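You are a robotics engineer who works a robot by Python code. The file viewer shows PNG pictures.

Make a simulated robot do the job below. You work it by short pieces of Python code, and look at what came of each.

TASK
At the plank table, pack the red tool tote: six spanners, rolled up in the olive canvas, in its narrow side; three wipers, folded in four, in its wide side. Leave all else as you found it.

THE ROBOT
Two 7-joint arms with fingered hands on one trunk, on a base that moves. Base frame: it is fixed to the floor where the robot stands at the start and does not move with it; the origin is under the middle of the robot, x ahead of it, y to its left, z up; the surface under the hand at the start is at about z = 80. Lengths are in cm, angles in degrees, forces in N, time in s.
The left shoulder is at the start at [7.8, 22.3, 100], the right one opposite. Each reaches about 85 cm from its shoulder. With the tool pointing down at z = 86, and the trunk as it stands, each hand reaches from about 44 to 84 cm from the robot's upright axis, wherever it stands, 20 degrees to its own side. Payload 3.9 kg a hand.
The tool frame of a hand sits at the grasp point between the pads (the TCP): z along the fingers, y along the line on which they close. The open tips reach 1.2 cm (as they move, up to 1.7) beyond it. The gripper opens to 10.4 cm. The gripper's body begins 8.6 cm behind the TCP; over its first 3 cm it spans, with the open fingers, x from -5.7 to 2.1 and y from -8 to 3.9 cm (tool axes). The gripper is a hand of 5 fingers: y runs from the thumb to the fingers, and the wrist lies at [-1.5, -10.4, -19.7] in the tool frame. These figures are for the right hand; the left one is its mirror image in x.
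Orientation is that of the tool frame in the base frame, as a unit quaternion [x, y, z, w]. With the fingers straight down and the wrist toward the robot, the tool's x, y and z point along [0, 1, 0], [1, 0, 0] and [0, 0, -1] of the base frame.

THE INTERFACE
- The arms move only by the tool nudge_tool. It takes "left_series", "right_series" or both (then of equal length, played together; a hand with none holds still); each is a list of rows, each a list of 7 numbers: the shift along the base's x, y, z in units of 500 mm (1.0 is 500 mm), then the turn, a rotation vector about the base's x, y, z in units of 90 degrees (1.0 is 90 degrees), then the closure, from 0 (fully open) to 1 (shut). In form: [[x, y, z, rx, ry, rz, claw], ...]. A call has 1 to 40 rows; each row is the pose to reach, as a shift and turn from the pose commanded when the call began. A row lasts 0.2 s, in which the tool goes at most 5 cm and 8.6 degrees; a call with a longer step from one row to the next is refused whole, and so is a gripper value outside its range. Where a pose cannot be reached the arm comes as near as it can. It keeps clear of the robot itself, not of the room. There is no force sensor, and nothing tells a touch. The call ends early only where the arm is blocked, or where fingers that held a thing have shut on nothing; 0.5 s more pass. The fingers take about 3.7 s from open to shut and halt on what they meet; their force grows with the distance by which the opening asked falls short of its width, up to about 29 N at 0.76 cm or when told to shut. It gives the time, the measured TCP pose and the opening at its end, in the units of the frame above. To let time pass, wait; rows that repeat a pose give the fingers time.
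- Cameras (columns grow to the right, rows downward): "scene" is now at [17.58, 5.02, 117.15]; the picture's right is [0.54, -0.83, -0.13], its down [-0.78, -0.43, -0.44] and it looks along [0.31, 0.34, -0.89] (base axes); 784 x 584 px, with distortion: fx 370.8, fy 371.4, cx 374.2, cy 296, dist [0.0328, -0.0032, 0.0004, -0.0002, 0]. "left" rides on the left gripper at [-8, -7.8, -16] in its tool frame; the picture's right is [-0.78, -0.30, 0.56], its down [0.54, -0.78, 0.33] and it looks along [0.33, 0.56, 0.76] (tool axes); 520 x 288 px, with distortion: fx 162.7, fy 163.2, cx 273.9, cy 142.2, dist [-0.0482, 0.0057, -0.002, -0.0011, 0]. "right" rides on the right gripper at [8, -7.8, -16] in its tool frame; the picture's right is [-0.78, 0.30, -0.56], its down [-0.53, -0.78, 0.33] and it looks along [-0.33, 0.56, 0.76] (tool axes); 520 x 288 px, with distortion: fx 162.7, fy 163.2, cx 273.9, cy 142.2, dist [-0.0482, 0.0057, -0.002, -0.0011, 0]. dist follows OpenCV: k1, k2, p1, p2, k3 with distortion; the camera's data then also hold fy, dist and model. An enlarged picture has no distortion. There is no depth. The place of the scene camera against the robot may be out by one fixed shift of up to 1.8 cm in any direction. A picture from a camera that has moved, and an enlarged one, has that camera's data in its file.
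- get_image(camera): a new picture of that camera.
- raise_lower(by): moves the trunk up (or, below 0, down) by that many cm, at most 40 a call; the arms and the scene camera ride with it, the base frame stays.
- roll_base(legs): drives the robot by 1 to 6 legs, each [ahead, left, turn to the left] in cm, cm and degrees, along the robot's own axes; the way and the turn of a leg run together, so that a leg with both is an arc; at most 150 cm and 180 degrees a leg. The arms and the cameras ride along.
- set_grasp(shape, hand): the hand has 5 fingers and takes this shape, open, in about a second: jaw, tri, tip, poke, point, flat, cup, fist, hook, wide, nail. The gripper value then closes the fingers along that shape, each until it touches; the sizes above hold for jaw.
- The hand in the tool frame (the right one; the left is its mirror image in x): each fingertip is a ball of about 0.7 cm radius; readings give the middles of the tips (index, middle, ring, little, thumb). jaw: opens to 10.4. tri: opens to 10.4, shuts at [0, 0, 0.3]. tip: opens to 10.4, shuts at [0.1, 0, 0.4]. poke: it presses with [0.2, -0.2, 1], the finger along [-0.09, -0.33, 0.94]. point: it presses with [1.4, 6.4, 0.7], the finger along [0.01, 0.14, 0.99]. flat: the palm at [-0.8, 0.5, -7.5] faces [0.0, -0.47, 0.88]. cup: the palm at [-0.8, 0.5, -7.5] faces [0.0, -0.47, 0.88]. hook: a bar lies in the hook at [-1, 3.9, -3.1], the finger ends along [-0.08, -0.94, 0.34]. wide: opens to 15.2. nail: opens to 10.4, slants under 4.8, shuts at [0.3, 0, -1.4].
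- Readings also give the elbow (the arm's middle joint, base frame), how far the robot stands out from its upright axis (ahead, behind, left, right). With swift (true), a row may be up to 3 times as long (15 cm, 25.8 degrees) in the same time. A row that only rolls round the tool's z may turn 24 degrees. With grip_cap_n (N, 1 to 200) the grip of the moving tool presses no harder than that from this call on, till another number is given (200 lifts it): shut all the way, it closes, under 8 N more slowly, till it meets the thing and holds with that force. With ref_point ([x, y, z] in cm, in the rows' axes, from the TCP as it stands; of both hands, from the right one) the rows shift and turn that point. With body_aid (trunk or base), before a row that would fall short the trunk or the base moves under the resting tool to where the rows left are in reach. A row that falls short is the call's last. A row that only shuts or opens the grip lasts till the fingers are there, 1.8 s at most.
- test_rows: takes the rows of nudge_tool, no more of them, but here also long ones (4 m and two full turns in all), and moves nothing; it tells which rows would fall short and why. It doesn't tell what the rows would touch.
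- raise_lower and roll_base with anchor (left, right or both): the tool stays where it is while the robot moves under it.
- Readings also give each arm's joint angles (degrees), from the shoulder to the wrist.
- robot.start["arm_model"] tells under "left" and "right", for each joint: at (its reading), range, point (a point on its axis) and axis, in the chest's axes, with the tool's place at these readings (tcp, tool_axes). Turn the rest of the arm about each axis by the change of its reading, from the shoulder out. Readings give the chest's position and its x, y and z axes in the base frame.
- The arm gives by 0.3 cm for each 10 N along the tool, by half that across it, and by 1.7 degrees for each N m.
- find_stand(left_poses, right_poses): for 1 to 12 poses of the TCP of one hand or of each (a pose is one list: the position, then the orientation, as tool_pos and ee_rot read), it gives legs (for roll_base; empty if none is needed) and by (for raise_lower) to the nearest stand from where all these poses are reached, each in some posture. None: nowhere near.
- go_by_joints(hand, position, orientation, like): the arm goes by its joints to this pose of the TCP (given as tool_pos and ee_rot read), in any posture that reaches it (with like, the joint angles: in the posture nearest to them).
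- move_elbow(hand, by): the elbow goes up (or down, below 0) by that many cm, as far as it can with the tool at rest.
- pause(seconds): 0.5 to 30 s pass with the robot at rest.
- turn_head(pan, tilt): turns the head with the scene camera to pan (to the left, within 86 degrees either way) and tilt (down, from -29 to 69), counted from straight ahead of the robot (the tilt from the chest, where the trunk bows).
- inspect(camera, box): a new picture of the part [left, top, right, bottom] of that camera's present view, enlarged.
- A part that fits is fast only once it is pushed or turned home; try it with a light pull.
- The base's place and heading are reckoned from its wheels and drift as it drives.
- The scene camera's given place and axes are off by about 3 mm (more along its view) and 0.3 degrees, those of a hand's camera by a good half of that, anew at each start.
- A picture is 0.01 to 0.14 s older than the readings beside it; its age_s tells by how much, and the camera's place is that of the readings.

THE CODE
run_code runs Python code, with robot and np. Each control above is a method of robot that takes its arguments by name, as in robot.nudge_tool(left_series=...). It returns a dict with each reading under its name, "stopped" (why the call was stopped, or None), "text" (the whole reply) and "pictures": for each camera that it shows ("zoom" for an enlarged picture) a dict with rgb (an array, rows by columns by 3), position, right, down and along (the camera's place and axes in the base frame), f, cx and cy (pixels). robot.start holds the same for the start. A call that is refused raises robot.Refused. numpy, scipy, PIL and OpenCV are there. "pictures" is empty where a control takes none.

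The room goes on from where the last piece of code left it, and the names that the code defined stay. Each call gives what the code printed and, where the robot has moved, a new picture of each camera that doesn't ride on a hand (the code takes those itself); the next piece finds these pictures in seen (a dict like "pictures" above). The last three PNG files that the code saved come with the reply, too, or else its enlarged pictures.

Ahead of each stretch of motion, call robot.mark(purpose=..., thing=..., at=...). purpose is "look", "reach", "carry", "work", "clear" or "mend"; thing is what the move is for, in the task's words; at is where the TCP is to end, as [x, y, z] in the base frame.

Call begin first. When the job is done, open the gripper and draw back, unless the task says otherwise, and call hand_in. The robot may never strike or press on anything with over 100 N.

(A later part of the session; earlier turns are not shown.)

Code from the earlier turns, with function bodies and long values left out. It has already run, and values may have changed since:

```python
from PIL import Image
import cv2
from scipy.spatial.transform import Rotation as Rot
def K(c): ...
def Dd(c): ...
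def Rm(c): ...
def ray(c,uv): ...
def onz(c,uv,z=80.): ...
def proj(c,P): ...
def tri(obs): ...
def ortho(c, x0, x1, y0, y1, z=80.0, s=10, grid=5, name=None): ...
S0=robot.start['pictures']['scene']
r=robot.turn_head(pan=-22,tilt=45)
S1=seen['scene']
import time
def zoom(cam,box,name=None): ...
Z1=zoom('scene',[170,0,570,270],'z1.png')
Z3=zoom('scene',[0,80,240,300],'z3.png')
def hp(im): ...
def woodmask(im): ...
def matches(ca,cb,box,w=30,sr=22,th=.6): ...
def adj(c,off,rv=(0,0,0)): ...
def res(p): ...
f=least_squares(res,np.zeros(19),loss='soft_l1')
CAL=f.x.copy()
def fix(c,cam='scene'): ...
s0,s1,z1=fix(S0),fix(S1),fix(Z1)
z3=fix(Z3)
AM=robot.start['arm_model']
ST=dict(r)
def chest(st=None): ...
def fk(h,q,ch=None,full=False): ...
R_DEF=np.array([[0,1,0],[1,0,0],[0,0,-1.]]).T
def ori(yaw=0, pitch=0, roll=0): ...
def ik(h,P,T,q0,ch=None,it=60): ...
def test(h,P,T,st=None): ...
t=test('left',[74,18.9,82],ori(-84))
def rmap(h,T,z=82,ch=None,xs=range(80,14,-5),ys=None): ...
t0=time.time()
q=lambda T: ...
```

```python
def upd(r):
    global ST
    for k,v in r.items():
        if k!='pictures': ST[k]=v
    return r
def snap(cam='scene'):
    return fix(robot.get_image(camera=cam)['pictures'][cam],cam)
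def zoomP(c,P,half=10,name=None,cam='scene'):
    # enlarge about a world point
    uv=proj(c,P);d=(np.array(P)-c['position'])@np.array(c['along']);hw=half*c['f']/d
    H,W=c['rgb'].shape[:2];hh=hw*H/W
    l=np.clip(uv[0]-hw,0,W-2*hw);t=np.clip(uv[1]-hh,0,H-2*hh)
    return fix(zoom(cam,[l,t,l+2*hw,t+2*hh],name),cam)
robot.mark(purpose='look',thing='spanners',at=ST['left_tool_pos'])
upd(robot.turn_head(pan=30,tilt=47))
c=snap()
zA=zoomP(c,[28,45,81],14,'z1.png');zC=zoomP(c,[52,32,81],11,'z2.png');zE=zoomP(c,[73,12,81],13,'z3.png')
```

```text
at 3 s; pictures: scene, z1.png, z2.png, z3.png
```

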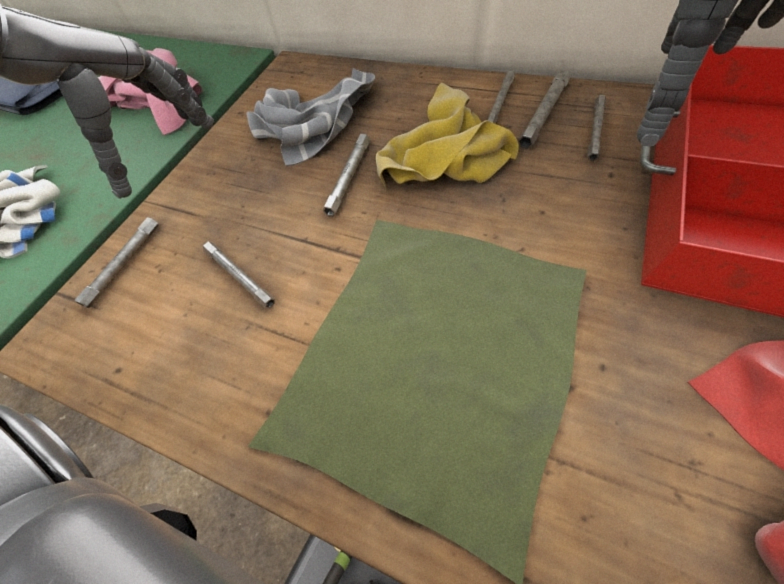

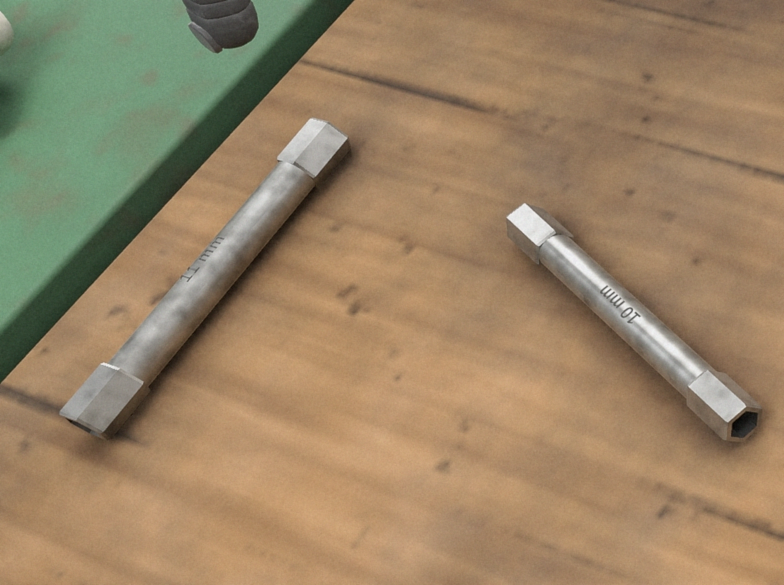

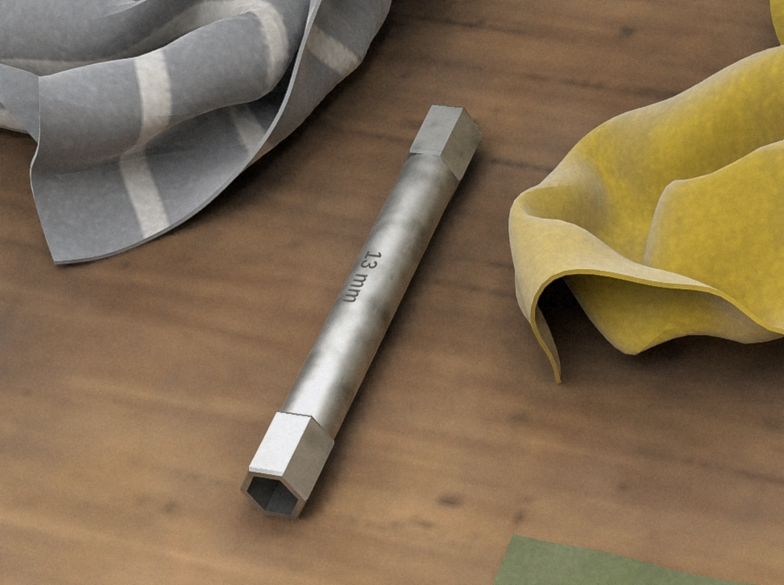

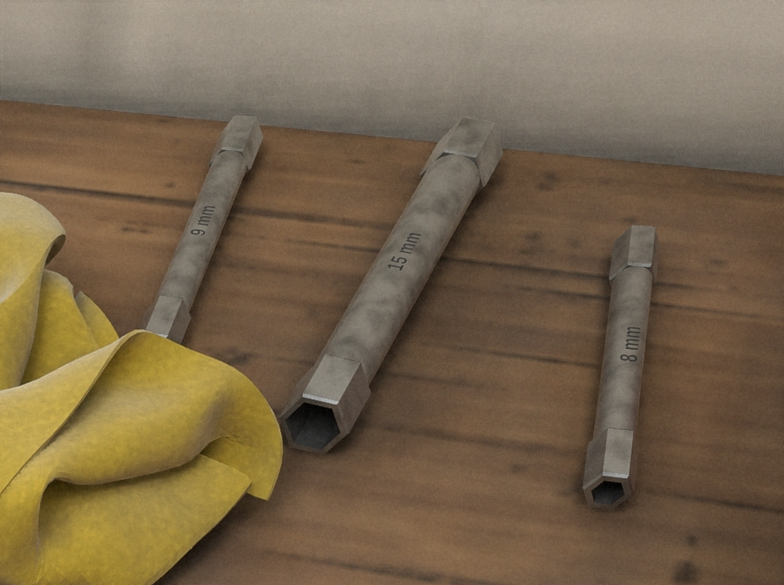

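```python
def width(c,a,b,P):
    d=(np.array(P)-c['position'])@np.array(c['along'])
    r1,r2=ray(c,a)[0],ray(c,b)[0]
    return np.arccos(r1@r2)*np.linalg.norm(np.array(P)-c['position'])
SP={}
def sp(n,c,near,far,h):
    a,b=onz(c,[near,far],80+h);d=b-a
    SP[n]=dict(c=np.r_[(a+b)[:2]/2,80+h/2],yaw=np.degrees(np.arctan2(d[1],d[0])),L=np.linalg.norm(d),h=h)
    print(n,a,b,SP[n])
# top faces' outer edges
sp('C',zC,(267,472),(447,106),1.75)
sp('E',zE,(319,401),(478,121),1.95)
sp('F',zE,(615,476),(643,226),1.2)
sp('B',zA,(737,414),(516,210),1.42)
sp('A',zA,(82,424),(337,129),1.55)
a,b=onz(zE,[(171,297),(245,116)],81.3);print('D',a,b)
print('C end centre',onz(zC,(273,495),80.87),'w',width(zC,(355,250),(405,275),[52,33,81]),width(zC,(240,488),(306,500),[44,31,81]))
print('E end centre',onz(zE,(313,427),80.97),width(zE,(280,423),(346,431),[65.5,12,81]))
print('F end centre',onz(zE,(608,492),80.6),width(zE,(584,490),(632,494),[66,4,81]))
print('B end centre',onz(zA,(744,425),80.7),width(zA,(590,300),(617,275),[31,36,81]))
print('A',width(zA,(190,262),(228,290),[26,52,81]), onz(zA,[(130,370),(295,177)],80.8))
print('canvas',onz(c,[(377,220),(586,270),(250,447),(485,241),(400,513)],80.15))
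```

```text
C [44.28 31.07 81.75] [58.81 34.14 81.75] {'c': array([51.54, 32.61, 80.88]), 'yaw': np.float64(11.918999346790244), 'L': np.float64(14.851518186081863), 'h': 1.75}
E [65.69 12.35 81.95] [81.58 12.09 81.95] {'c': array([73.64, 12.22, 80.97]), 'yaw': np.float64(-0.9431100283844481), 'L': np.float64(15.894592556617923), 'h': 1.95}
F [66.3   3.75 81.2 ] [78.55  5.83 81.2 ] {'c': array([72.42,  4.79, 80.6 ]), 'yaw': np.float64(9.615450291703066), 'L': np.float64(12.427433176154928), 'h': 1.2}
B [29.49 29.81 81.42] [32.74 42.77 81.42] {'c': array([31.11, 36.29, 80.71]), 'yaw': np.float64(75.92934422006992), 'L': np.float64(13.355888253365645), 'h': 1.42}
A [19.09 50.58 81.55] [32.7  52.34 81.55] {'c': array([25.89, 51.46, 80.78]), 'yaw': np.float64(7.368619725615193), 'L': np.float64(13.72382012507094), 'h': 1.55}
D [70.06 18.51 81.3 ] [80.81 19.77 81.3 ]
C end centre [44.29 31.13 80.87] w 1.5357685201989562 1.7272256800077155
E end centre [65.78 12.34 80.97] 1.9545964386397623
F end centre [66.35  3.75 80.6 ] 1.258719425105336
B end centre [29.48 29.85 80.7 ] 1.216004672612661
A 1.4981254094821062 [[21.41 51.81 80.8 ]
 [30.48 53.05 80.8 ]]
canvas [[46.08 24.9  80.15]
 [48.78  0.   80.15]
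 [16.17 22.09 80.15]
 [48.31 11.18 80.15]
 [18.38  7.16 80.15]]
at 3 s; pictures: none, as the robot has not moved
```

```python
from scipy.spatial.transform import Slerp
SP['A']['c']=np.array([25.9,52.35,80.78]);SP['A']['yaw']=7.5
SP['D']=dict(c=np.array([74.4,19.0,80.65]),yaw=6.7,L=12.9,h=1.3)
TH=6.4;U=np.array([np.cos(np.radians(TH)),np.sin(np.radians(TH)),0]);V=np.array([-U[1],U[0],0]);Zv=np.array([0,0,1.])
CMD={}
def sync(keepw=True):
    for h in('left','right'):
        w=CMD[h][2] if (h in CMD and keepw) else 10.4
        CMD[h]=[np.array(ST[h+'_tool_pos'],float),Rot.from_quat(ST[h+'_ee_rot']).as_matrix(),w]
sync()
WMAX=dict(left=10.4,right=10.4)
def W(P=None,T=None,w=None,v=4.5,n=0): return dict(P=P,T=T,w=w,v=v,n=n)
def plan(left=None,right=None,start=None,sm=2.0,wv=8.0,lock=True):
    start=start or CMD;ws={h:x for h,x in(('left',left),('right',right)) if x}
    keys={};ts={}
    for h,x in ws.items():
        k=[start[h]];t=[]
        for a in x:
            P=k[-1][0] if a['P'] is None else np.array(a['P'],float);T=k[-1][1] if a['T'] is None else a['T'];w=k[-1][2] if a['w'] is None else a['w']
            ang=np.degrees(Rot.from_matrix(T@k[-1][1].T).magnitude())
            t.append(max(np.linalg.norm(P-k[-1][0])/a['v'],ang/wv,abs(w-k[-1][2])/.56,a['n'],.01));k.append([P,T,w])
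        keys[h]=k;ts[h]=np.array(t)
    if len(ws)==2 and lock and len(left)==len(right): ts['left']=ts['right']=np.maximum(ts['left'],ts['right'])
    tot=max(t.sum() for t in ts.values());N=int(np.ceil(tot+sm-1e-6));out={}
    for h,k in keys.items():
        tk=np.r_[0,np.cumsum(ts[h])]*(N-sm)/tot;sl=Slerp(tk,Rot.from_matrix(np.array([a[1] for a in k])));o=[]
        for i in range(1,N+1):
            tt=np.clip(i-np.linspace(0,sm,9),0,tk[-1])
            P=np.array([np.interp(tt,tk,[a[0][j] for a in k]).mean() for j in range(3)])
            o.append([P,sl(tt).mean().as_matrix(),np.interp(tt,tk,[a[2] for a in k]).mean()])
        out[h]=o
    return out
def rows(pl,start=None):
    start=start or CMD;a={}
    for h,o in pl.items():
        P0,T0,_=start[h]
        a[h+'_series']=[[float(x) for x in np.r_[(P-P0)/50,Rot.from_matrix(T@T0.T).as_rotvec()/(np.pi/2),np.clip(1-w/WMAX[h],0,1)]] for P,T,w in o]
    return a
def cat(*pls):
    return {h:sum((p[h] for p in pls),[]) for h in pls[0]}
def endof(pl,start=None):
    s=dict(start or CMD);s.update({h:o[-1] for h,o in pl.items()});return s
def check(pl,step=1):
    n=len(next(iter(pl.values())));step=max(step,int(np.ceil(n/39)))
    idx=sorted(set(list(range(step-1,n,step))+[n-1]))
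    t=robot.test_rows(**rows({h:[o[i] for i in idx] for h,o in pl.items()}))
    print('rows',n,'step',step,'|',' / '.join(l for l in t['text'].split('\n') if 'fingertips' not in l));return t
def brief():
    for h in('left','right'):
        T=Rot.from_quat(ST[h+'_ee_rot']).as_matrix();e=Rot.from_matrix(T@R_DEF.T).as_euler('ZYX',degrees=True)
        print(h,ST[h+'_tool_pos'],'ypr',e,'w',ST[h+'_grip_width'],'q',ST[h+'_joint angles'],'elb',ST[h+'_elbow'],'err',np.array(ST[h+'_tool_pos'])-CMD[h][0])
def tips(h):
    T=Rot.from_quat(ST[h+'_ee_rot']).as_matrix();return np.array(ST[h+'_fingertips'])@T.T+np.array(ST[h+'_tool_pos'])
LOG=[]
def go(pl,**kw):
    n=len(next(iter(pl.values())));t0=time.time()
    for i in range(0,n,40):
        part={h:o[i:i+40] for h,o in pl.items()}
        r=upd(robot.nudge_tool(**rows(part),**kw))
        for h,o in part.items(): CMD[h]=list(o[-1])
        for h in part: LOG.append((h,ST[h+'_shape'],ST[h+'_grip_width'],ST[h+'_fingertips']))
        short=any(np.linalg.norm(np.array(ST[h+'_tool_pos'])-CMD[h][0])>1.5 for h in part)
        if r['stopped'] or short:
            print('STOPPED',r['stopped'],r['text']);sync();raise RuntimeError('stopped')
    print('t',ST['t'],'rows',n,'wall %.0f'%(time.time()-t0));return r
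CC=np.array([33.3,11.15,80.])   # canvas centre
def A3(*a): return np.array(a,float)
g=SP['C']['c'].copy();g[2]=81.9;Tg=ori(SP['C']['yaw']-90)
p1=plan(left=[W(g+[-1,1,8],Tg,4.0),W(g+[0,0,3],v=3),W(g,v=1.5)],right=[W([46,-22,100],ori(6))],lock=False)
check(p1)
Tp=ori(TH,30);pp=CC+U*0.1+Zv*2.6
p2=plan(left=[W(g+[0,0,7],w=0),W(pp+[2,0,6],Tp),W(pp,v=2)],start=endof(p1))
check(cat({'left':p1['left']},p2));
```

```text
rows 18 step 1 | every row is in reach
rows 42 step 2 | every row is in reach
at 3 s; pictures: scene
```

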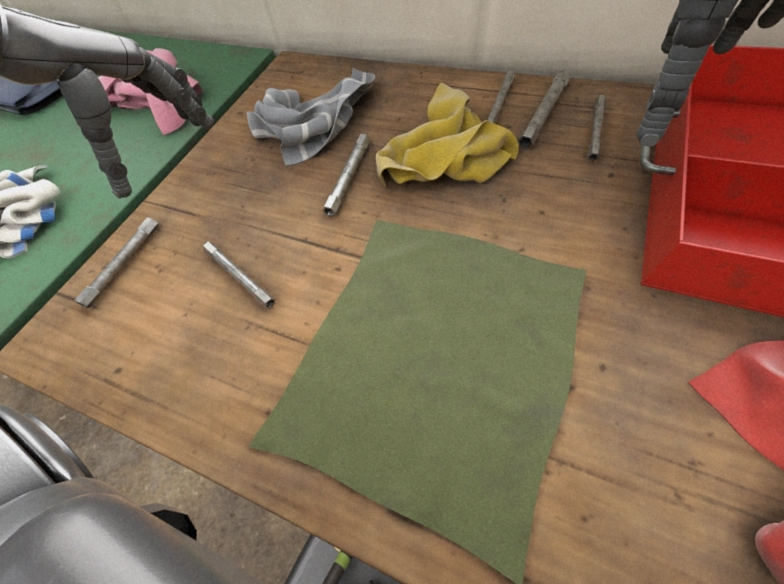

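```python
def axis(n): a=np.radians(SP[n]['yaw']);return A3(np.cos(a),np.sin(a),0)
g=SP['C']['c']-0.6*axis('C');g[2]=81.95
p1=plan(left=[W(g+[-1,1,8],Tg,3.7),W(g+[0,0,3],v=3),W(g,v=1.5)],right=[W([46,-22,100],ori(6))],lock=False)
robot.mark(purpose='reach',thing='spanner',at=list(g))
r=go(p1);brief();print(ST['left_fingertips']);print(tips('left'));print(ST['chest position'],r['pictures'].keys())
c=snap();zoomP(c,g,9,'z1.png');zoom('left',[200,80,400,200],'z2.png');
```

```text
t 7.9 rows 18 wall 6
left [50.86, 32.38, 82.11] ypr [-77.83  -0.22  -0.14] w 3.57 q [-44.6, 114.7, 50.5, 91.1, 137.8, -62.6, -69.4] elb [21.3, 51.4, 106.9] err [-0.09 -0.1   0.16]
right [45.85, -22.11, 100.11] ypr [ 5.84 -0.16 -0.01] w 10.36 q [121.6, 59.7, -68.6, 122.1, -94.0, 95.8, -124.3] elb [24.8, -49.7, 106.3] err [-0.15 -0.11  0.11]
[[-0.62, 2.69, 0.37], [1.1, 2.57, 0.4], [2.7, 2.69, 0.08], [4.32, 2.79, -1.16], [0.04, -2.67, 0.33]]
[[50.82 29.62 81.75]
 [52.48 30.1  81.72]
 [54.07 30.32 82.03]
 [55.67 30.57 83.27]
 [50.34 35.   81.77]]
[4.07, 0.05, 100.91] dict_keys([])
at 8 s; pictures: scene, z1.png, z2.png
```

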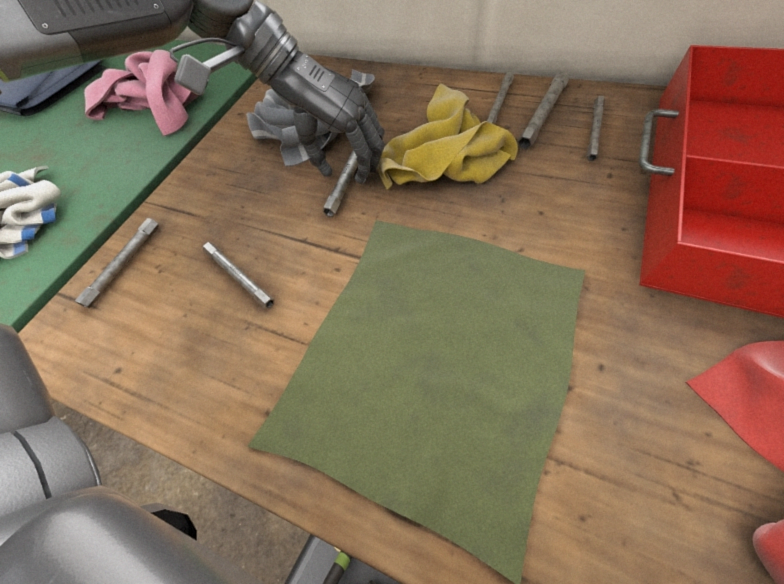

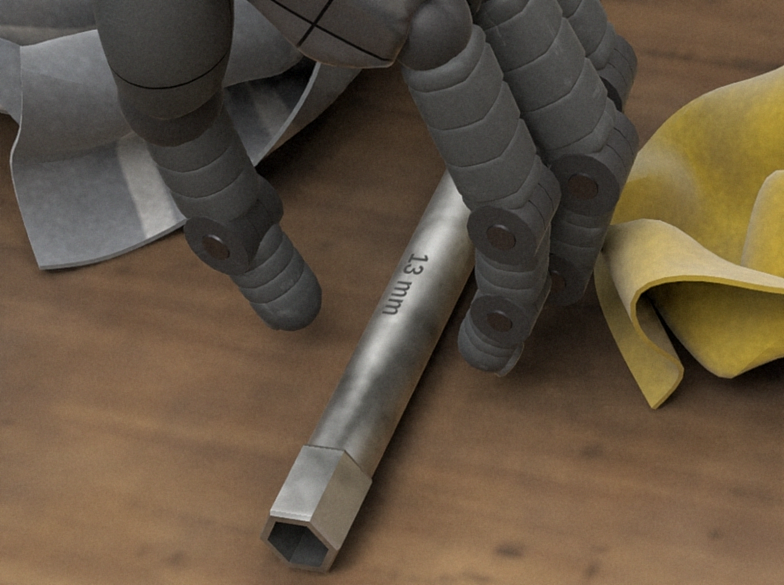

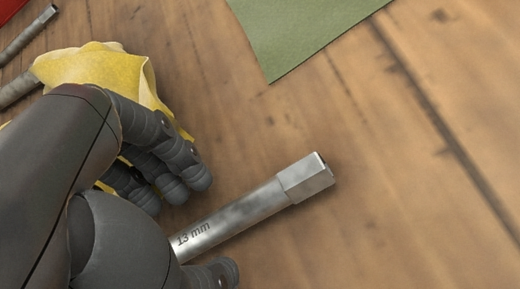

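```python
g2=g+[0.05,0.1,0];g2[2]=81.12
robot.mark(purpose='reach',thing='spanner',at=list(g2))
go(plan(left=[W(g2,w=2.6,v=1),W(w=0.5),W(n=1)],sm=1));brief();print(tips('left'))
Tp=ori(TH,30);pp=CC+U*0.3+Zv*2.2-V*0.6*-1
robot.mark(purpose='carry',thing='spanner',at=list(pp))
p2=plan(left=[W(g2+[0,0,6]),W(pp+[2,1,6],Tp),W(pp+[0,0,1.0],v=2.5)])
go(p2);brief();print(tips('left'))
c=snap();z=zoomP(c,pp,12,'z1.png');zl=zoom('left',[160,60,440,220],'z2.png');
```

```text
t 9.8 rows 8 wall 4
left [50.92, 32.5, 81.36] ypr [-77.83  -0.22  -0.14] w 1.96 q [-45.6, 114.8, 50.3, 90.8, 137.9, -62.0, -70.3] elb [21.4, 51.4, 106.7] err [-0.08 -0.08  0.24]
right [45.86, -22.15, 100.1] ypr [ 5.91 -0.16 -0.01] w 10.36 q [121.6, 59.7, -68.6, 122.0, -94.0, 95.8, -124.4] elb [24.8, -49.7, 106.3] err [-0.14 -0.15  0.1 ]
[[50.66 30.75 81.01]
 [52.28 31.01 80.93]
 [53.85 31.65 81.28]
 [55.3  31.98 82.47]
 [50.69 33.86 81.15]]
STOPPED stopped in row 5 (left hand): the held thing left the tool; the commanded pose is now the measured one t: 11.1
left_tool_pos: [47.97, 28.69, 87.54]
left_ee_rot: [0.969, 0.239, -0.04, -0.035]
left_grip_width: 0.61
left_shape: jaw
left_fingertips: [[-0.64, 0.59, 0.33], [1.07, 1.07, 0.31], [2.74, 1.01, 0.05], [4.15, 1.23, -1.19], [-0.05, -0.35, 0.06]]
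left_joint angles: [-30.1, 114.9, 45.9, 103.6, 128.7, -60.4, -37.1]
left_elbow: [19.2, 51.4, 110.0]
right_tool_pos: [45.84, -22.18, 100.12]
right_ee_rot: [0.67, 0.743, 0.001, 0.001]
right_grip_width: 10.36
right_shape: jaw
right_fingertips: [[0.6, 5.86, 0.32], [-1.06, 5.89, 0.36], [-2.84, 5.9, -0.03], [-4.23, 5.63, -1.94], [0.0, -5.92, 0.17]]
right_joint angles: [121.6, 59.7, -68.6, 122.0, -94.0, 95.8, -124.4]
right_elbow: [24.8, -49.7, 106.3]
left joints allow a turn about the tool's z of: [120.0, -170.0]
trunk travel left (down, up): [-13.2, 26.0]
robot x, y, heading: [0.26, -0.13, -0.2]
stands out: [55.0, 44.0, 59.0, 57.0]
chest position: [4.03, -0.01, 100.91]
chest axes: [[0.9712, 0.0, -0.2385], [0.0, 1.0, 0.0001], [0.2385, -0.0001, 0.9712]]
head pan, tilt: [30.0, 47.0]
stopped in row 5 (left hand): the held thing left the tool; the commanded pose is now the measured one
Traceback (most recent call last):
  File "code15", line 8, in <module>
    go(p2);brief();print(tips('left'))
    ~~^^^^
  File "code13", line 65, in go
    print('STOPPED',r['stopped'],r['text']);sync();raise RuntimeError('stopped')
                                                   ^^^^^^^^^^^^^^^^^^^^^^^^^^^^^
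RuntimeError: stopped
at 11 s; pictures: scene
```

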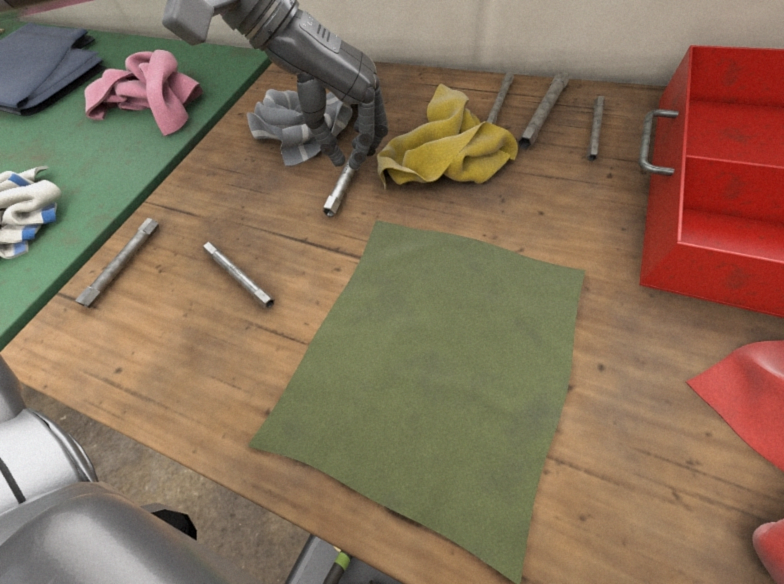

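```python
c=snap();z=zoomP(c,[50,31,83],11,'z1.png');zl=zoom('left',[180,90,400,212],'z2.png');print(tips('left'))
print(LOG[-2:])
```

```text
[[47.65 27.89 87.2 ]
 [49.38 28.26 87.07]
 [50.85 29.08 87.24]
 [52.31 29.48 88.36]
 [47.76 28.98 87.51]]
[('left', 'jaw', 1.96, [[-0.62, 1.65, 0.36], [1.02, 1.74, 0.43], [2.68, 1.45, 0.08], [4.17, 1.44, -1.11], [0.06, -1.38, 0.2]]), ('left', 'jaw', 0.61, [[-0.64, 0.59, 0.33], [1.07, 1.07, 0.31], [2.74, 1.01, 0.05], [4.15, 1.23, -1.19], [-0.05, -0.35, 0.06]])]
at 11 s; pictures: z1.png, z2.png
```

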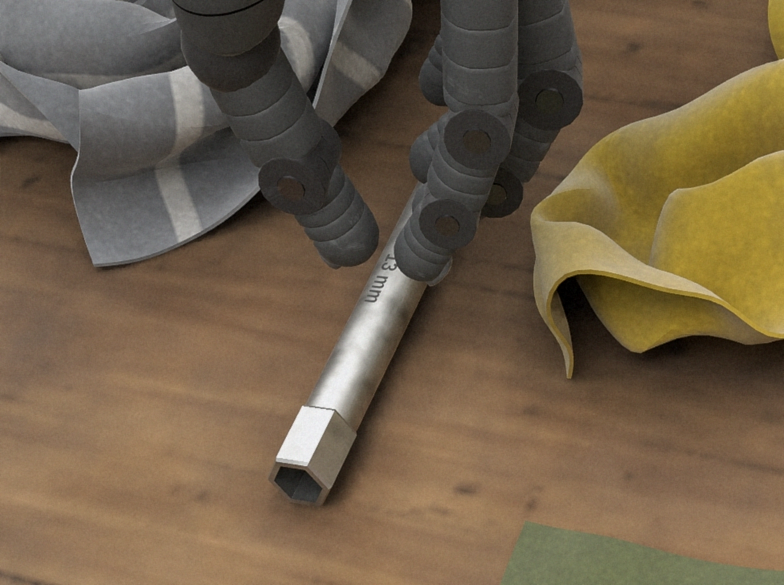

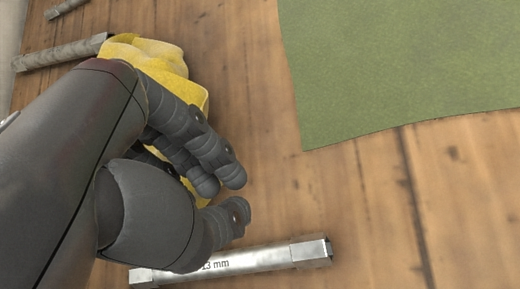

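```python
def drawpts(c,P,name,rad=0.7,col=(0,255,0)):
    im=np.ascontiguousarray(c['rgb']).copy()
    for p in np.array(P).reshape(-1,3):
        uv=proj(c,p);d=(p-c['position'])@np.array(c['along'])
        cv2.circle(im,(int(uv[0]*8),int(uv[1]*8)),int(8*rad*c['f']/d),col,1,cv2.LINE_AA,3)
    if im.shape[1]<700: im=cv2.resize(im,None,fx=2,fy=2,interpolation=cv2.INTER_CUBIC)
    Image.fromarray(im).save(name)
drawpts(z,tips('left'),'z1.png');drawpts(zl,tips('left'),'z2.png')
print(tri([(z,(527,522)),(zl,(301,151))]),onz(zl,(301,151),80.15),onz(z,(527,522),80.15))
print(onz(z,(298,483),80.87))
```

```text
(array([46.31, 24.93, 80.04]), [0.08257791540921224, 0.08257791540919308]) [46.35 24.91 80.15] [46.14 24.89 80.15]
[44.32 31.14 80.87]
at 11 s; pictures: z1.png, z2.png
```

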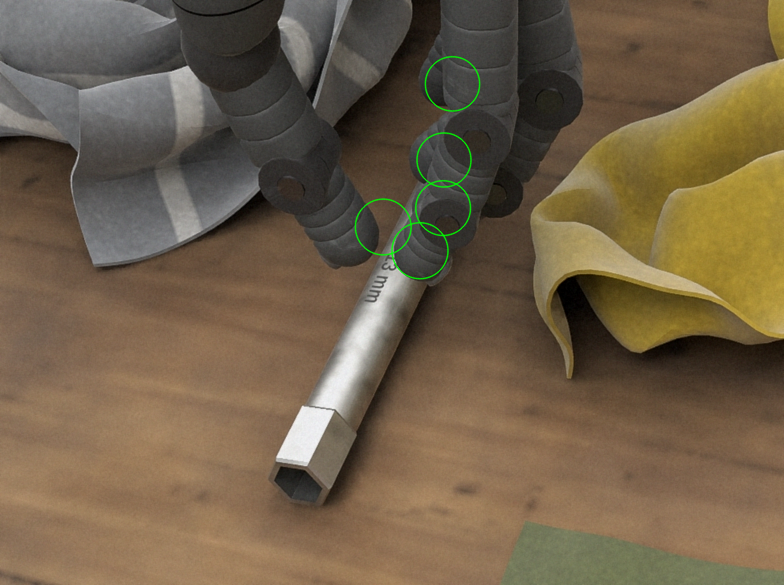

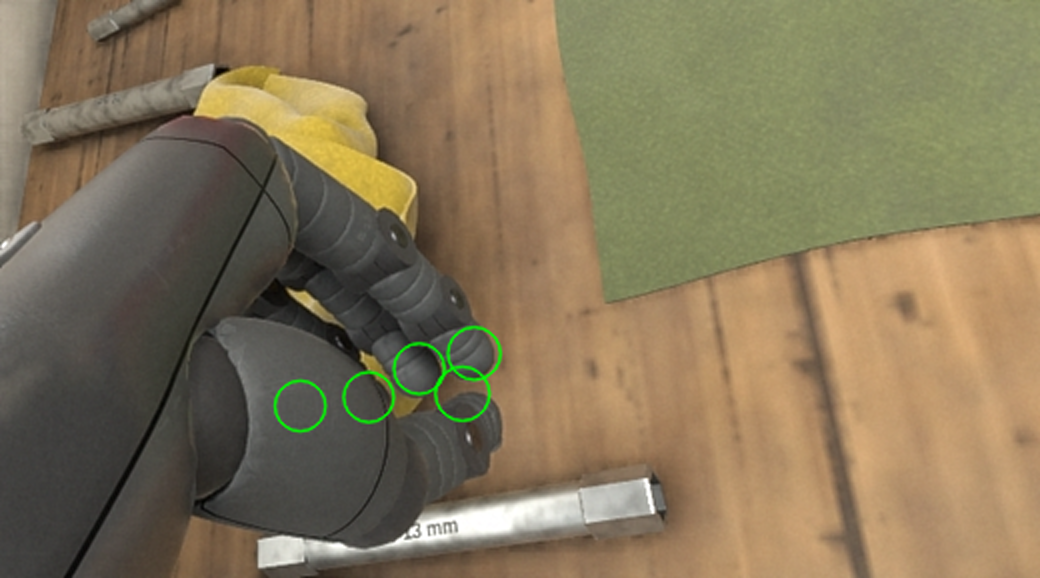

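```python
g2=SP['C']['c']-0.4*axis('C');g2[2]=80.85
robot.mark(purpose='mend',thing='spanner',at=list(g2))
go(plan(left=[W(g2+[0,0,3.5],Tg,3.3),W(g2+[0,0,1],v=2),W(g2,v=.8)]));brief();print(tips('left'))
go(plan(left=[W(w=0),W(n=1)],sm=1));brief();print(tips('left'),ST['left_fingertips'])
c=snap();z=zoomP(c,g2,7,'z1.png');
```

```text
t 13.3 rows 10 wall 3
left [51.16, 32.51, 81.16] ypr [-78.29   0.     0.  ] w 3.21 q [-46.0, 115.5, 50.1, 90.0, 138.4, -61.8, -71.2] elb [21.8, 51.2, 106.8] err [ 0.01 -0.01  0.31]
right [45.81, -22.15, 100.15] ypr [ 5.91 -0.16 -0.01] w 10.36 q [121.6, 59.8, -68.6, 122.1, -94.0, 95.8, -124.4] elb [24.8, -49.7, 106.3] err [-0.03  0.03  0.03]
[[51.02 30.07 80.7 ]
 [52.73 30.48 80.73]
 [54.33 30.72 81.14]
 [55.86 30.85 82.35]
 [50.77 35.03 80.84]]
t 15.5 rows 8 wall 5
left [51.2, 32.47, 81.12] ypr [-78.41  -0.11  -0.01] w 1.81 q [-46.1, 115.5, 50.1, 90.0, 138.5, -61.9, -71.5] elb [21.8, 51.2, 106.7] err [ 0.05 -0.05  0.27]
right [45.85, -22.17, 100.11] ypr [ 5.91 -0.16 -0.01] w 10.36 q [121.6, 59.7, -68.7, 122.0, -94.0, 95.8, -124.4] elb [24.8, -49.7, 106.3] err [ 0.01  0.01 -0.01]
[[50.95 30.77 80.89]
 [52.58 31.05 80.82]
 [54.23 31.45 81.11]
 [55.72 31.9  82.37]
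 [50.86 33.63 80.99]] [[-0.59, 1.61, 0.23], [1.07, 1.67, 0.3], [2.76, 1.61, 0.01], [4.31, 1.47, -1.25], [-0.1, -1.2, 0.13]]
at 16 s; pictures: scene, z1.png
```

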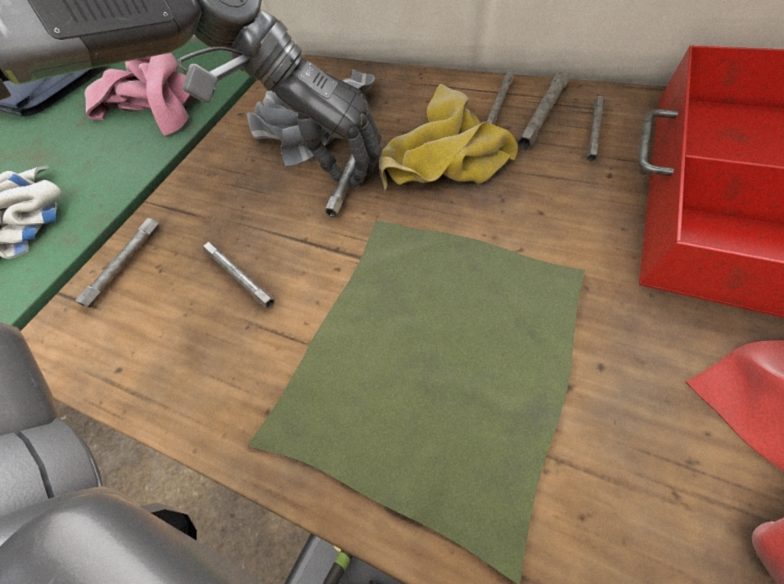

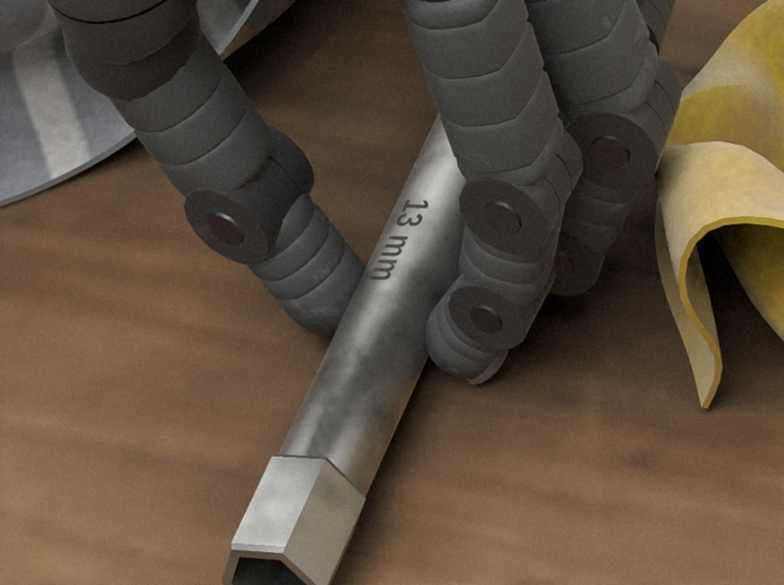

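```python
Tp=ori(TH,30);pp=CC+U*0.3+Zv*2.2+V*0.4
robot.mark(purpose='carry',thing='spanner',at=list(pp))
go(plan(left=[W(g2+[0,0,1.6],v=.7),W(g2+[-.5,0,5],v=1.8)]));brief();print(ST['left_fingertips'])
c=snap();z=zoomP(c,g2+[0,0,4],10,'z1.png');
```

```text
t 17.4 rows 7 wall 3
left [50.65, 32.55, 85.8] ypr [-78.29   0.02  -0.23] w 1.5 q [-40.0, 114.9, 50.9, 90.4, 138.4, -67.3, -67.2] elb [20.8, 51.4, 108.0] err [ 0.    0.03 -0.05]
right [45.87, -22.12, 100.11] ypr [ 5.91 -0.16 -0.01] w 10.36 q [121.6, 59.8, -68.6, 122.0, -93.9, 95.8, -124.4] elb [24.8, -49.7, 106.3] err [ 0.03  0.06 -0.01]
[[-0.71, 1.6, 0.39], [1.11, 1.48, 0.37], [2.68, 1.26, 0.02], [4.27, 1.14, -1.22], [-0.2, -1.04, 0.09]]
at 17 s; pictures: scene, z1.png
```

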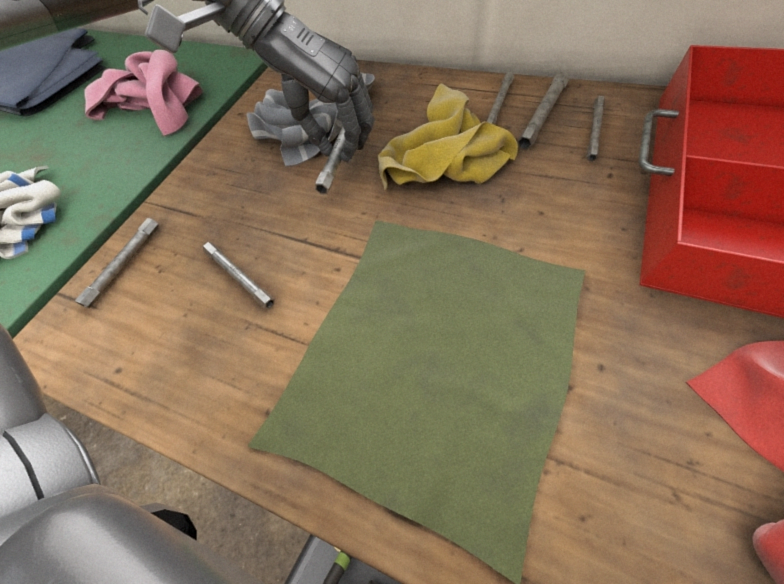

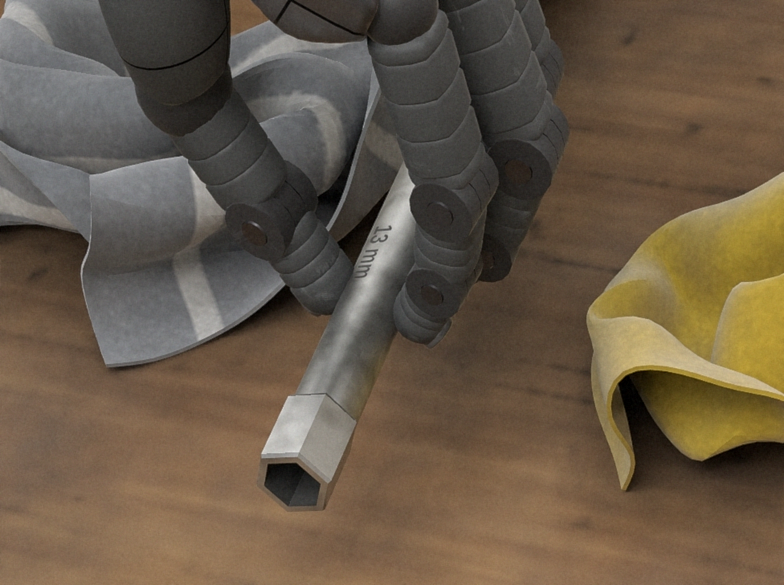

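```python
Tp=ori(TH-4,25)
go(plan(left=[W(pp+[4,4,5],ori(-15,20),v=4),W(pp+[0,0,1.6],Tp,v=2.5)],wv=7));brief();print(tips('left'),ST['left_fingertips'])
c=snap();z=zoomP(c,pp,14,'z1.png');zl=zoom('left',[160,80,440,236],'z2.png');
```

```text
STOPPED stopped in row 15 (left hand): the held thing left the tool; the commanded pose is now the measured one t: 21.7
left_tool_pos: [33.57, 11.65, 83.73]
left_ee_rot: [0.675, 0.705, -0.157, -0.15]
left_grip_width: 0.0
left_shape: jaw
left_fingertips: [[-0.6, 0.87, 0.38], [1.1, 0.69, 0.39], [2.81, 0.41, 0.08], [4.25, 0.61, -1.17], [0.01, -0.52, 0.31]]
left_joint angles: [-29.1, 144.5, 55.0, 137.2, 101.6, -61.9, 92.4]
left_elbow: [27.4, 40.0, 119.5]
right_tool_pos: [45.87, -22.22, 100.09]
right_ee_rot: [0.67, 0.743, 0.002, 0.001]
right_grip_width: 10.36
right_shape: jaw
right_fingertips: [[0.6, 5.86, 0.32], [-1.06, 5.89, 0.36], [-2.84, 5.9, -0.03], [-4.23, 5.63, -1.94], [0.0, -5.92, 0.17]]
right_joint angles: [121.6, 59.7, -68.6, 122.0, -93.9, 95.9, -124.4]
right_elbow: [24.8, -49.7, 106.3]
left joints allow a turn about the tool's z of: [160.0, -20.0]
trunk travel left (down, up): [-13.1, 26.0]
robot x, y, heading: [0.26, -0.13, -0.2]
stands out: [54.0, 44.0, 48.0, 57.0]
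chest position: [4.06, -0.05, 100.88]
chest axes: [[0.971, 0.0001, -0.2392], [0.0, 1.0, 0.0005], [0.2392, -0.0005, 0.971]]
head pan, tilt: [30.0, 47.0]
stopped in row 15 (left hand): the held thing left the tool; the commanded pose is now the measured one
Traceback (most recent call last):
  File "code20", line 3, in <module>
    go(plan(left=[W(pp+[4,4,5],ori(-15,20),v=4),W(pp+[0,0,1.6],Tp,v=2.5)],wv=7));brief();print(tips('left'),ST['left_fingertips'])
    ~~^^^^^^^^^^^^^^^^^^^^^^^^^^^^^^^^^^^^^^^^^^^^^^^^^^^^^^^^^^^^^^^^^^^^^^^^^^
  File "code13", line 65, in go
    print('STOPPED',r['stopped'],r['text']);sync();raise RuntimeError('stopped')
                                                   ^^^^^^^^^^^^^^^^^^^^^^^^^^^^^
RuntimeError: stopped
at 22 s; pictures: scene
```

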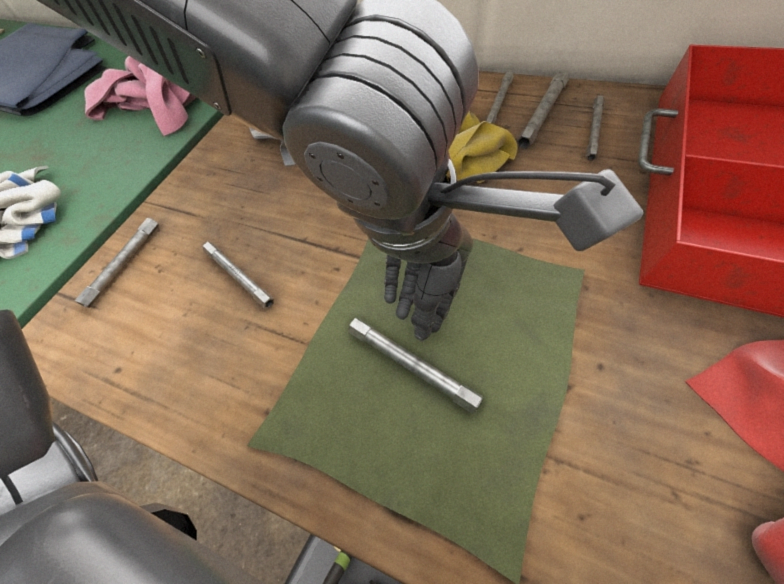

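```python
c=snap();z=zoomP(c,[31,11,81],13,'z1.png');ortho(c,12,55,-8,35,z=81,s=18,name='o0.png')
print(onz(c,[(353,324),(478,403)],81.2))
```

```text
[[31.37 19.31 81.2 ]
 [29.57  4.62 81.2 ]]
at 22 s; pictures: z1.png, o0.png
```

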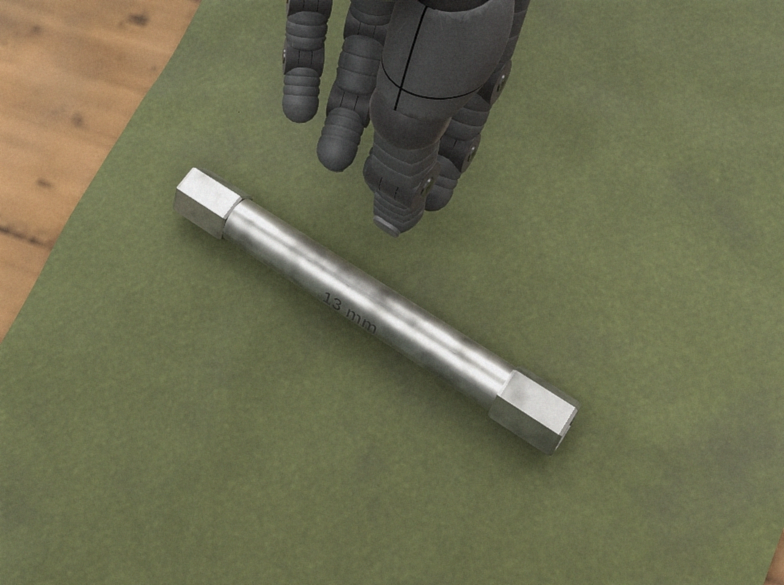

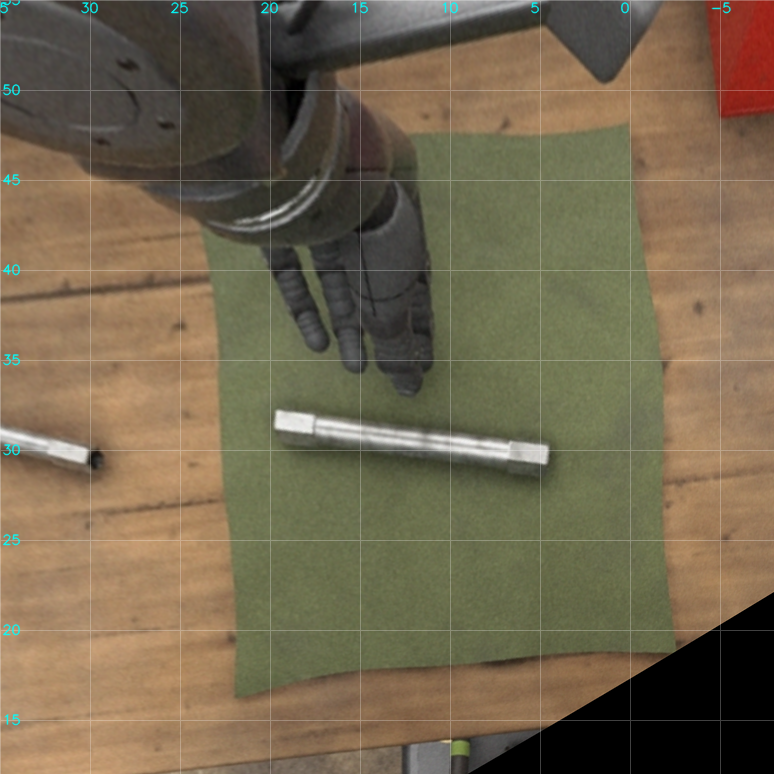

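```python
gA=SP['A']['c'].copy();TA=ori(SP['A']['yaw']-90)
for yaw,pit in((-50,0),(-60,5),(-70,0),(-50,10)):
    T=ori(yaw,pit)
    p=plan(left=[W([35,16,84],T,v=3),W([34,16.6,81.6],v=2),W([30.4,16.6,81.6],v=1.2),W([31,19,87],v=3),W(gA+[0,0,8],TA,w=6)])
    print(yaw,pit,(np.array(ST['left_fingertips'])@T.T)[[0,1,4]].ravel());check(p)
```

```text
-50 0 [ 0.1  -1.05 -0.38  1.29  0.18 -0.39 -0.33  0.4  -0.31]
rows 27 step 1 | left hand would fall short: row 5, 6, 7, 8, 9, 10, 11, 12, 13, 14, 15, 16, 17, 18, 19, 20 (row 5: joint 4 at its end (1 is at the shoulder); short by 0.3 cm and 4.0 degrees; another posture of the arm reaches the last pose; with body_aid the robot looks for a place from which the rows are in reach)
-60 5 [-0.1  -1.02 -0.45  1.28 -0.02 -0.45 -0.26  0.48 -0.26]
rows 28 step 1 | left hand would fall short: row 12, 13, 14, 15, 16, 17 (row 12: joint 4 at its end (1 is at the shoulder); short by 1.4 cm and 0.0 degrees; another posture of the arm reaches the last pose; with body_aid the robot looks for a place from which the rows are in reach)
-70 0 [-0.27 -1.02 -0.38  1.27 -0.27 -0.39 -0.17  0.49 -0.31]
rows 29 step 1 | left hand would fall short: row 14, 15, 16, 17 (row 14: joint 4 at its end (1 is at the shoulder); short by 1.2 cm and 0.0 degrees; another posture of the arm reaches the last pose; with body_aid the robot looks for a place from which the rows are in reach)
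-50 10 [ 0.05 -0.99 -0.53  1.24  0.24 -0.5  -0.36  0.44 -0.21]
rows 26 step 1 | left hand would fall short: row 10, 11, 12, 13, 14, 15, 16 (row 10: joint 4 at its end (1 is at the shoulder); short by 1.4 cm and 0.0 degrees; another posture of the arm reaches the last pose; with body_aid the robot looks for a place from which the rows are in reach)
at 22 s; pictures: scene
```

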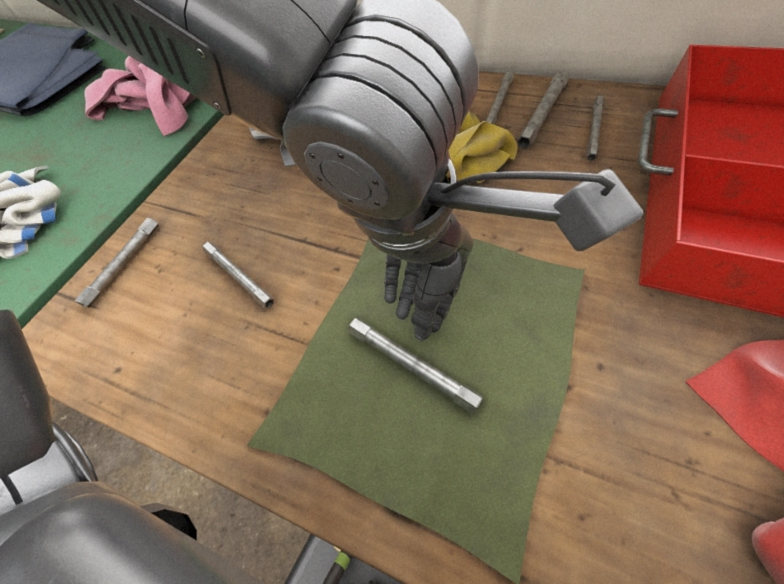

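```python
for yaw,pit,ro in((-65,5,-8),(-55,10,-8),(-75,0,-8)):
    T=ori(yaw,pit,ro)
    p=plan(left=[W([35.5,16,84],T,v=3),W([34,16.6,81.7],v=2),W([30.3,16.6,81.7],v=1.2),W([33,21,87],v=3),W(gA+[0,0,8],TA,w=6)])
    print(yaw,pit,(np.array(ST['left_fingertips'])@T.T)[[0,1,2,4]].ravel());check(p)
```

```text
-65 5 [-0.23 -1.04 -0.37  1.21 -0.14 -0.6   2.67  0.84 -0.5  -0.26  0.48 -0.26]
rows 29 step 1 | every row is in reach
-55 10 [-0.07 -1.03 -0.44  1.18  0.11 -0.65  2.46  1.33 -0.53 -0.35  0.44 -0.21]
rows 27 step 1 | every row is in reach
-75 0 [-0.4  -1.01 -0.29  1.18 -0.4  -0.54  2.78  0.32 -0.47 -0.17  0.49 -0.31]
rows 30 step 1 | every row is in reach
at 22 s; pictures: scene
```

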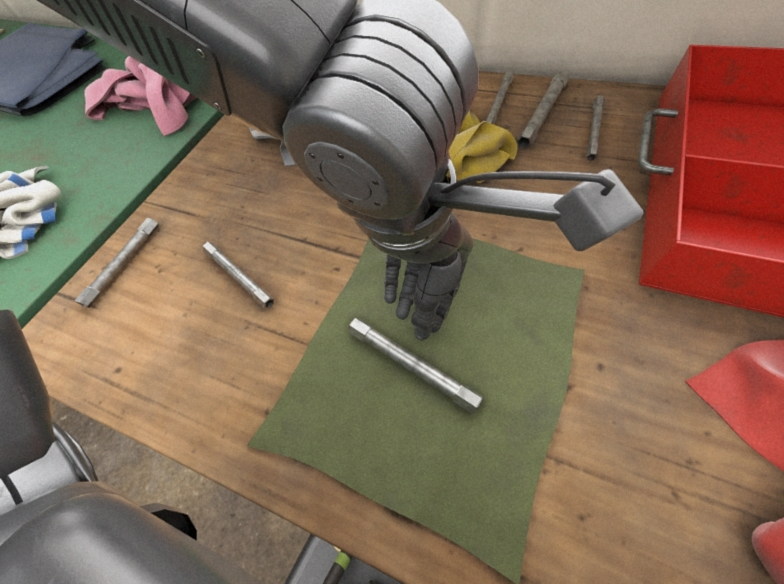

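```python
CMD['left'][2]=0
T=ori(-75,0,-8)
robot.mark(purpose='mend',thing='spanner',at=[30.4,16.6,81.6])
go(plan(left=[W([35.3,16,84],T,v=3),W([34,16.6,81.6],v=2),W([30.35,16.6,81.6],v=1.2),W(n=1)],sm=1.5))
robot.mark(purpose='reach',thing='spanner',at=list(gA))
go(plan(left=[W([32,18,85],v=3),W([30,34,90],w=4),W(gA+[0,0,6],TA,w=7.5)]))
upd(robot.set_grasp(shape='nail',hand='left'));print(ST['text']);CMD['left'][2]=10.4
brief()
c=snap();ortho(c,12,55,-8,60,z=81,s=14,name='o0.png');
```

```text
STOPPED stopped in row 15 (left hand): the held thing left the tool; the commanded pose is now the measured one t: 25.1
left_tool_pos: [31.04, 16.64, 81.58]
left_ee_rot: [0.989, 0.129, -0.072, 0.009]
left_grip_width: 0.0
left_shape: jaw
left_fingertips: [[-0.6, 0.37, 0.46], [1.05, 0.2, 0.37], [2.62, 0.31, 0.13], [4.18, 0.65, -1.09], [0.21, -0.32, 0.13]]
left_joint angles: [-42.8, 105.0, 56.3, 140.4, 112.9, -49.1, -17.7]
left_elbow: [16.8, 53.5, 104.6]
right_tool_pos: [45.85, -22.15, 100.12]
right_ee_rot: [0.67, 0.743, 0.001, 0.001]
right_grip_width: 10.36
right_shape: jaw
right_fingertips: [[0.6, 5.86, 0.32], [-1.06, 5.89, 0.36], [-2.84, 5.9, -0.03], [-4.23, 5.63, -1.94], [0.0, -5.92, 0.17]]
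right_joint angles: [121.7, 59.7, -68.6, 121.9, -93.9, 95.9, -124.4]
right_elbow: [24.8, -49.6, 106.2]
left joints allow a turn about the tool's z of: [150.0, -10.0]
trunk travel left (down, up): [-13.1, 26.1]
robot x, y, heading: [0.26, -0.13, -0.2]
stands out: [54.0, 44.0, 60.0, 57.0]
chest position: [4.04, 0.02, 100.83]
chest axes: [[0.9709, -0.0001, -0.2396], [0.0, 1.0, -0.0002], [0.2396, 0.0002, 0.9709]]
head pan, tilt: [30.0, 47.0]
stopped in row 15 (left hand): the held thing left the tool; the commanded pose is now the measured one
Traceback (most recent call last):
  File "code24", line 5, in <module>
    go(plan(left=[W([35.3,16,84],T,v=3),W([34,16.6,81.6],v=2),W([30.35,16.6,81.6],v=1.2),W(n=1)],sm=1.5))
    ~~^^^^^^^^^^^^^^^^^^^^^^^^^^^^^^^^^^^^^^^^^^^^^^^^^^^^^^^^^^^^^^^^^^^^^^^^^^^^^^^^^^^^^^^^^^^^^^^^^^^
  File "code13", line 65, in go
    print('STOPPED',r['stopped'],r['text']);sync();raise RuntimeError('stopped')
                                                   ^^^^^^^^^^^^^^^^^^^^^^^^^^^^^
RuntimeError: stopped
at 25 s; pictures: scene
```

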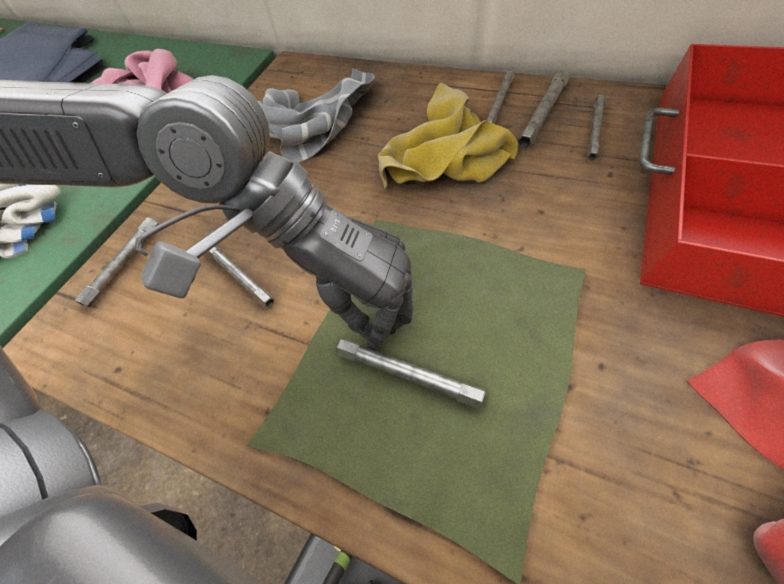

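```python
c=snap();ortho(c,12,55,-8,35,z=81,s=18,name='o0.png')
a,b=onz(c,[(339,348),(484,399)],81.1);print(a,b,np.degrees(np.arctan2(*(a-b)[[1,0]])))
```

```text
[28.3  19.26 81.1 ] [30.13  4.35 81.1 ] 97.01477851277428
at 25 s; pictures: o0.png
```

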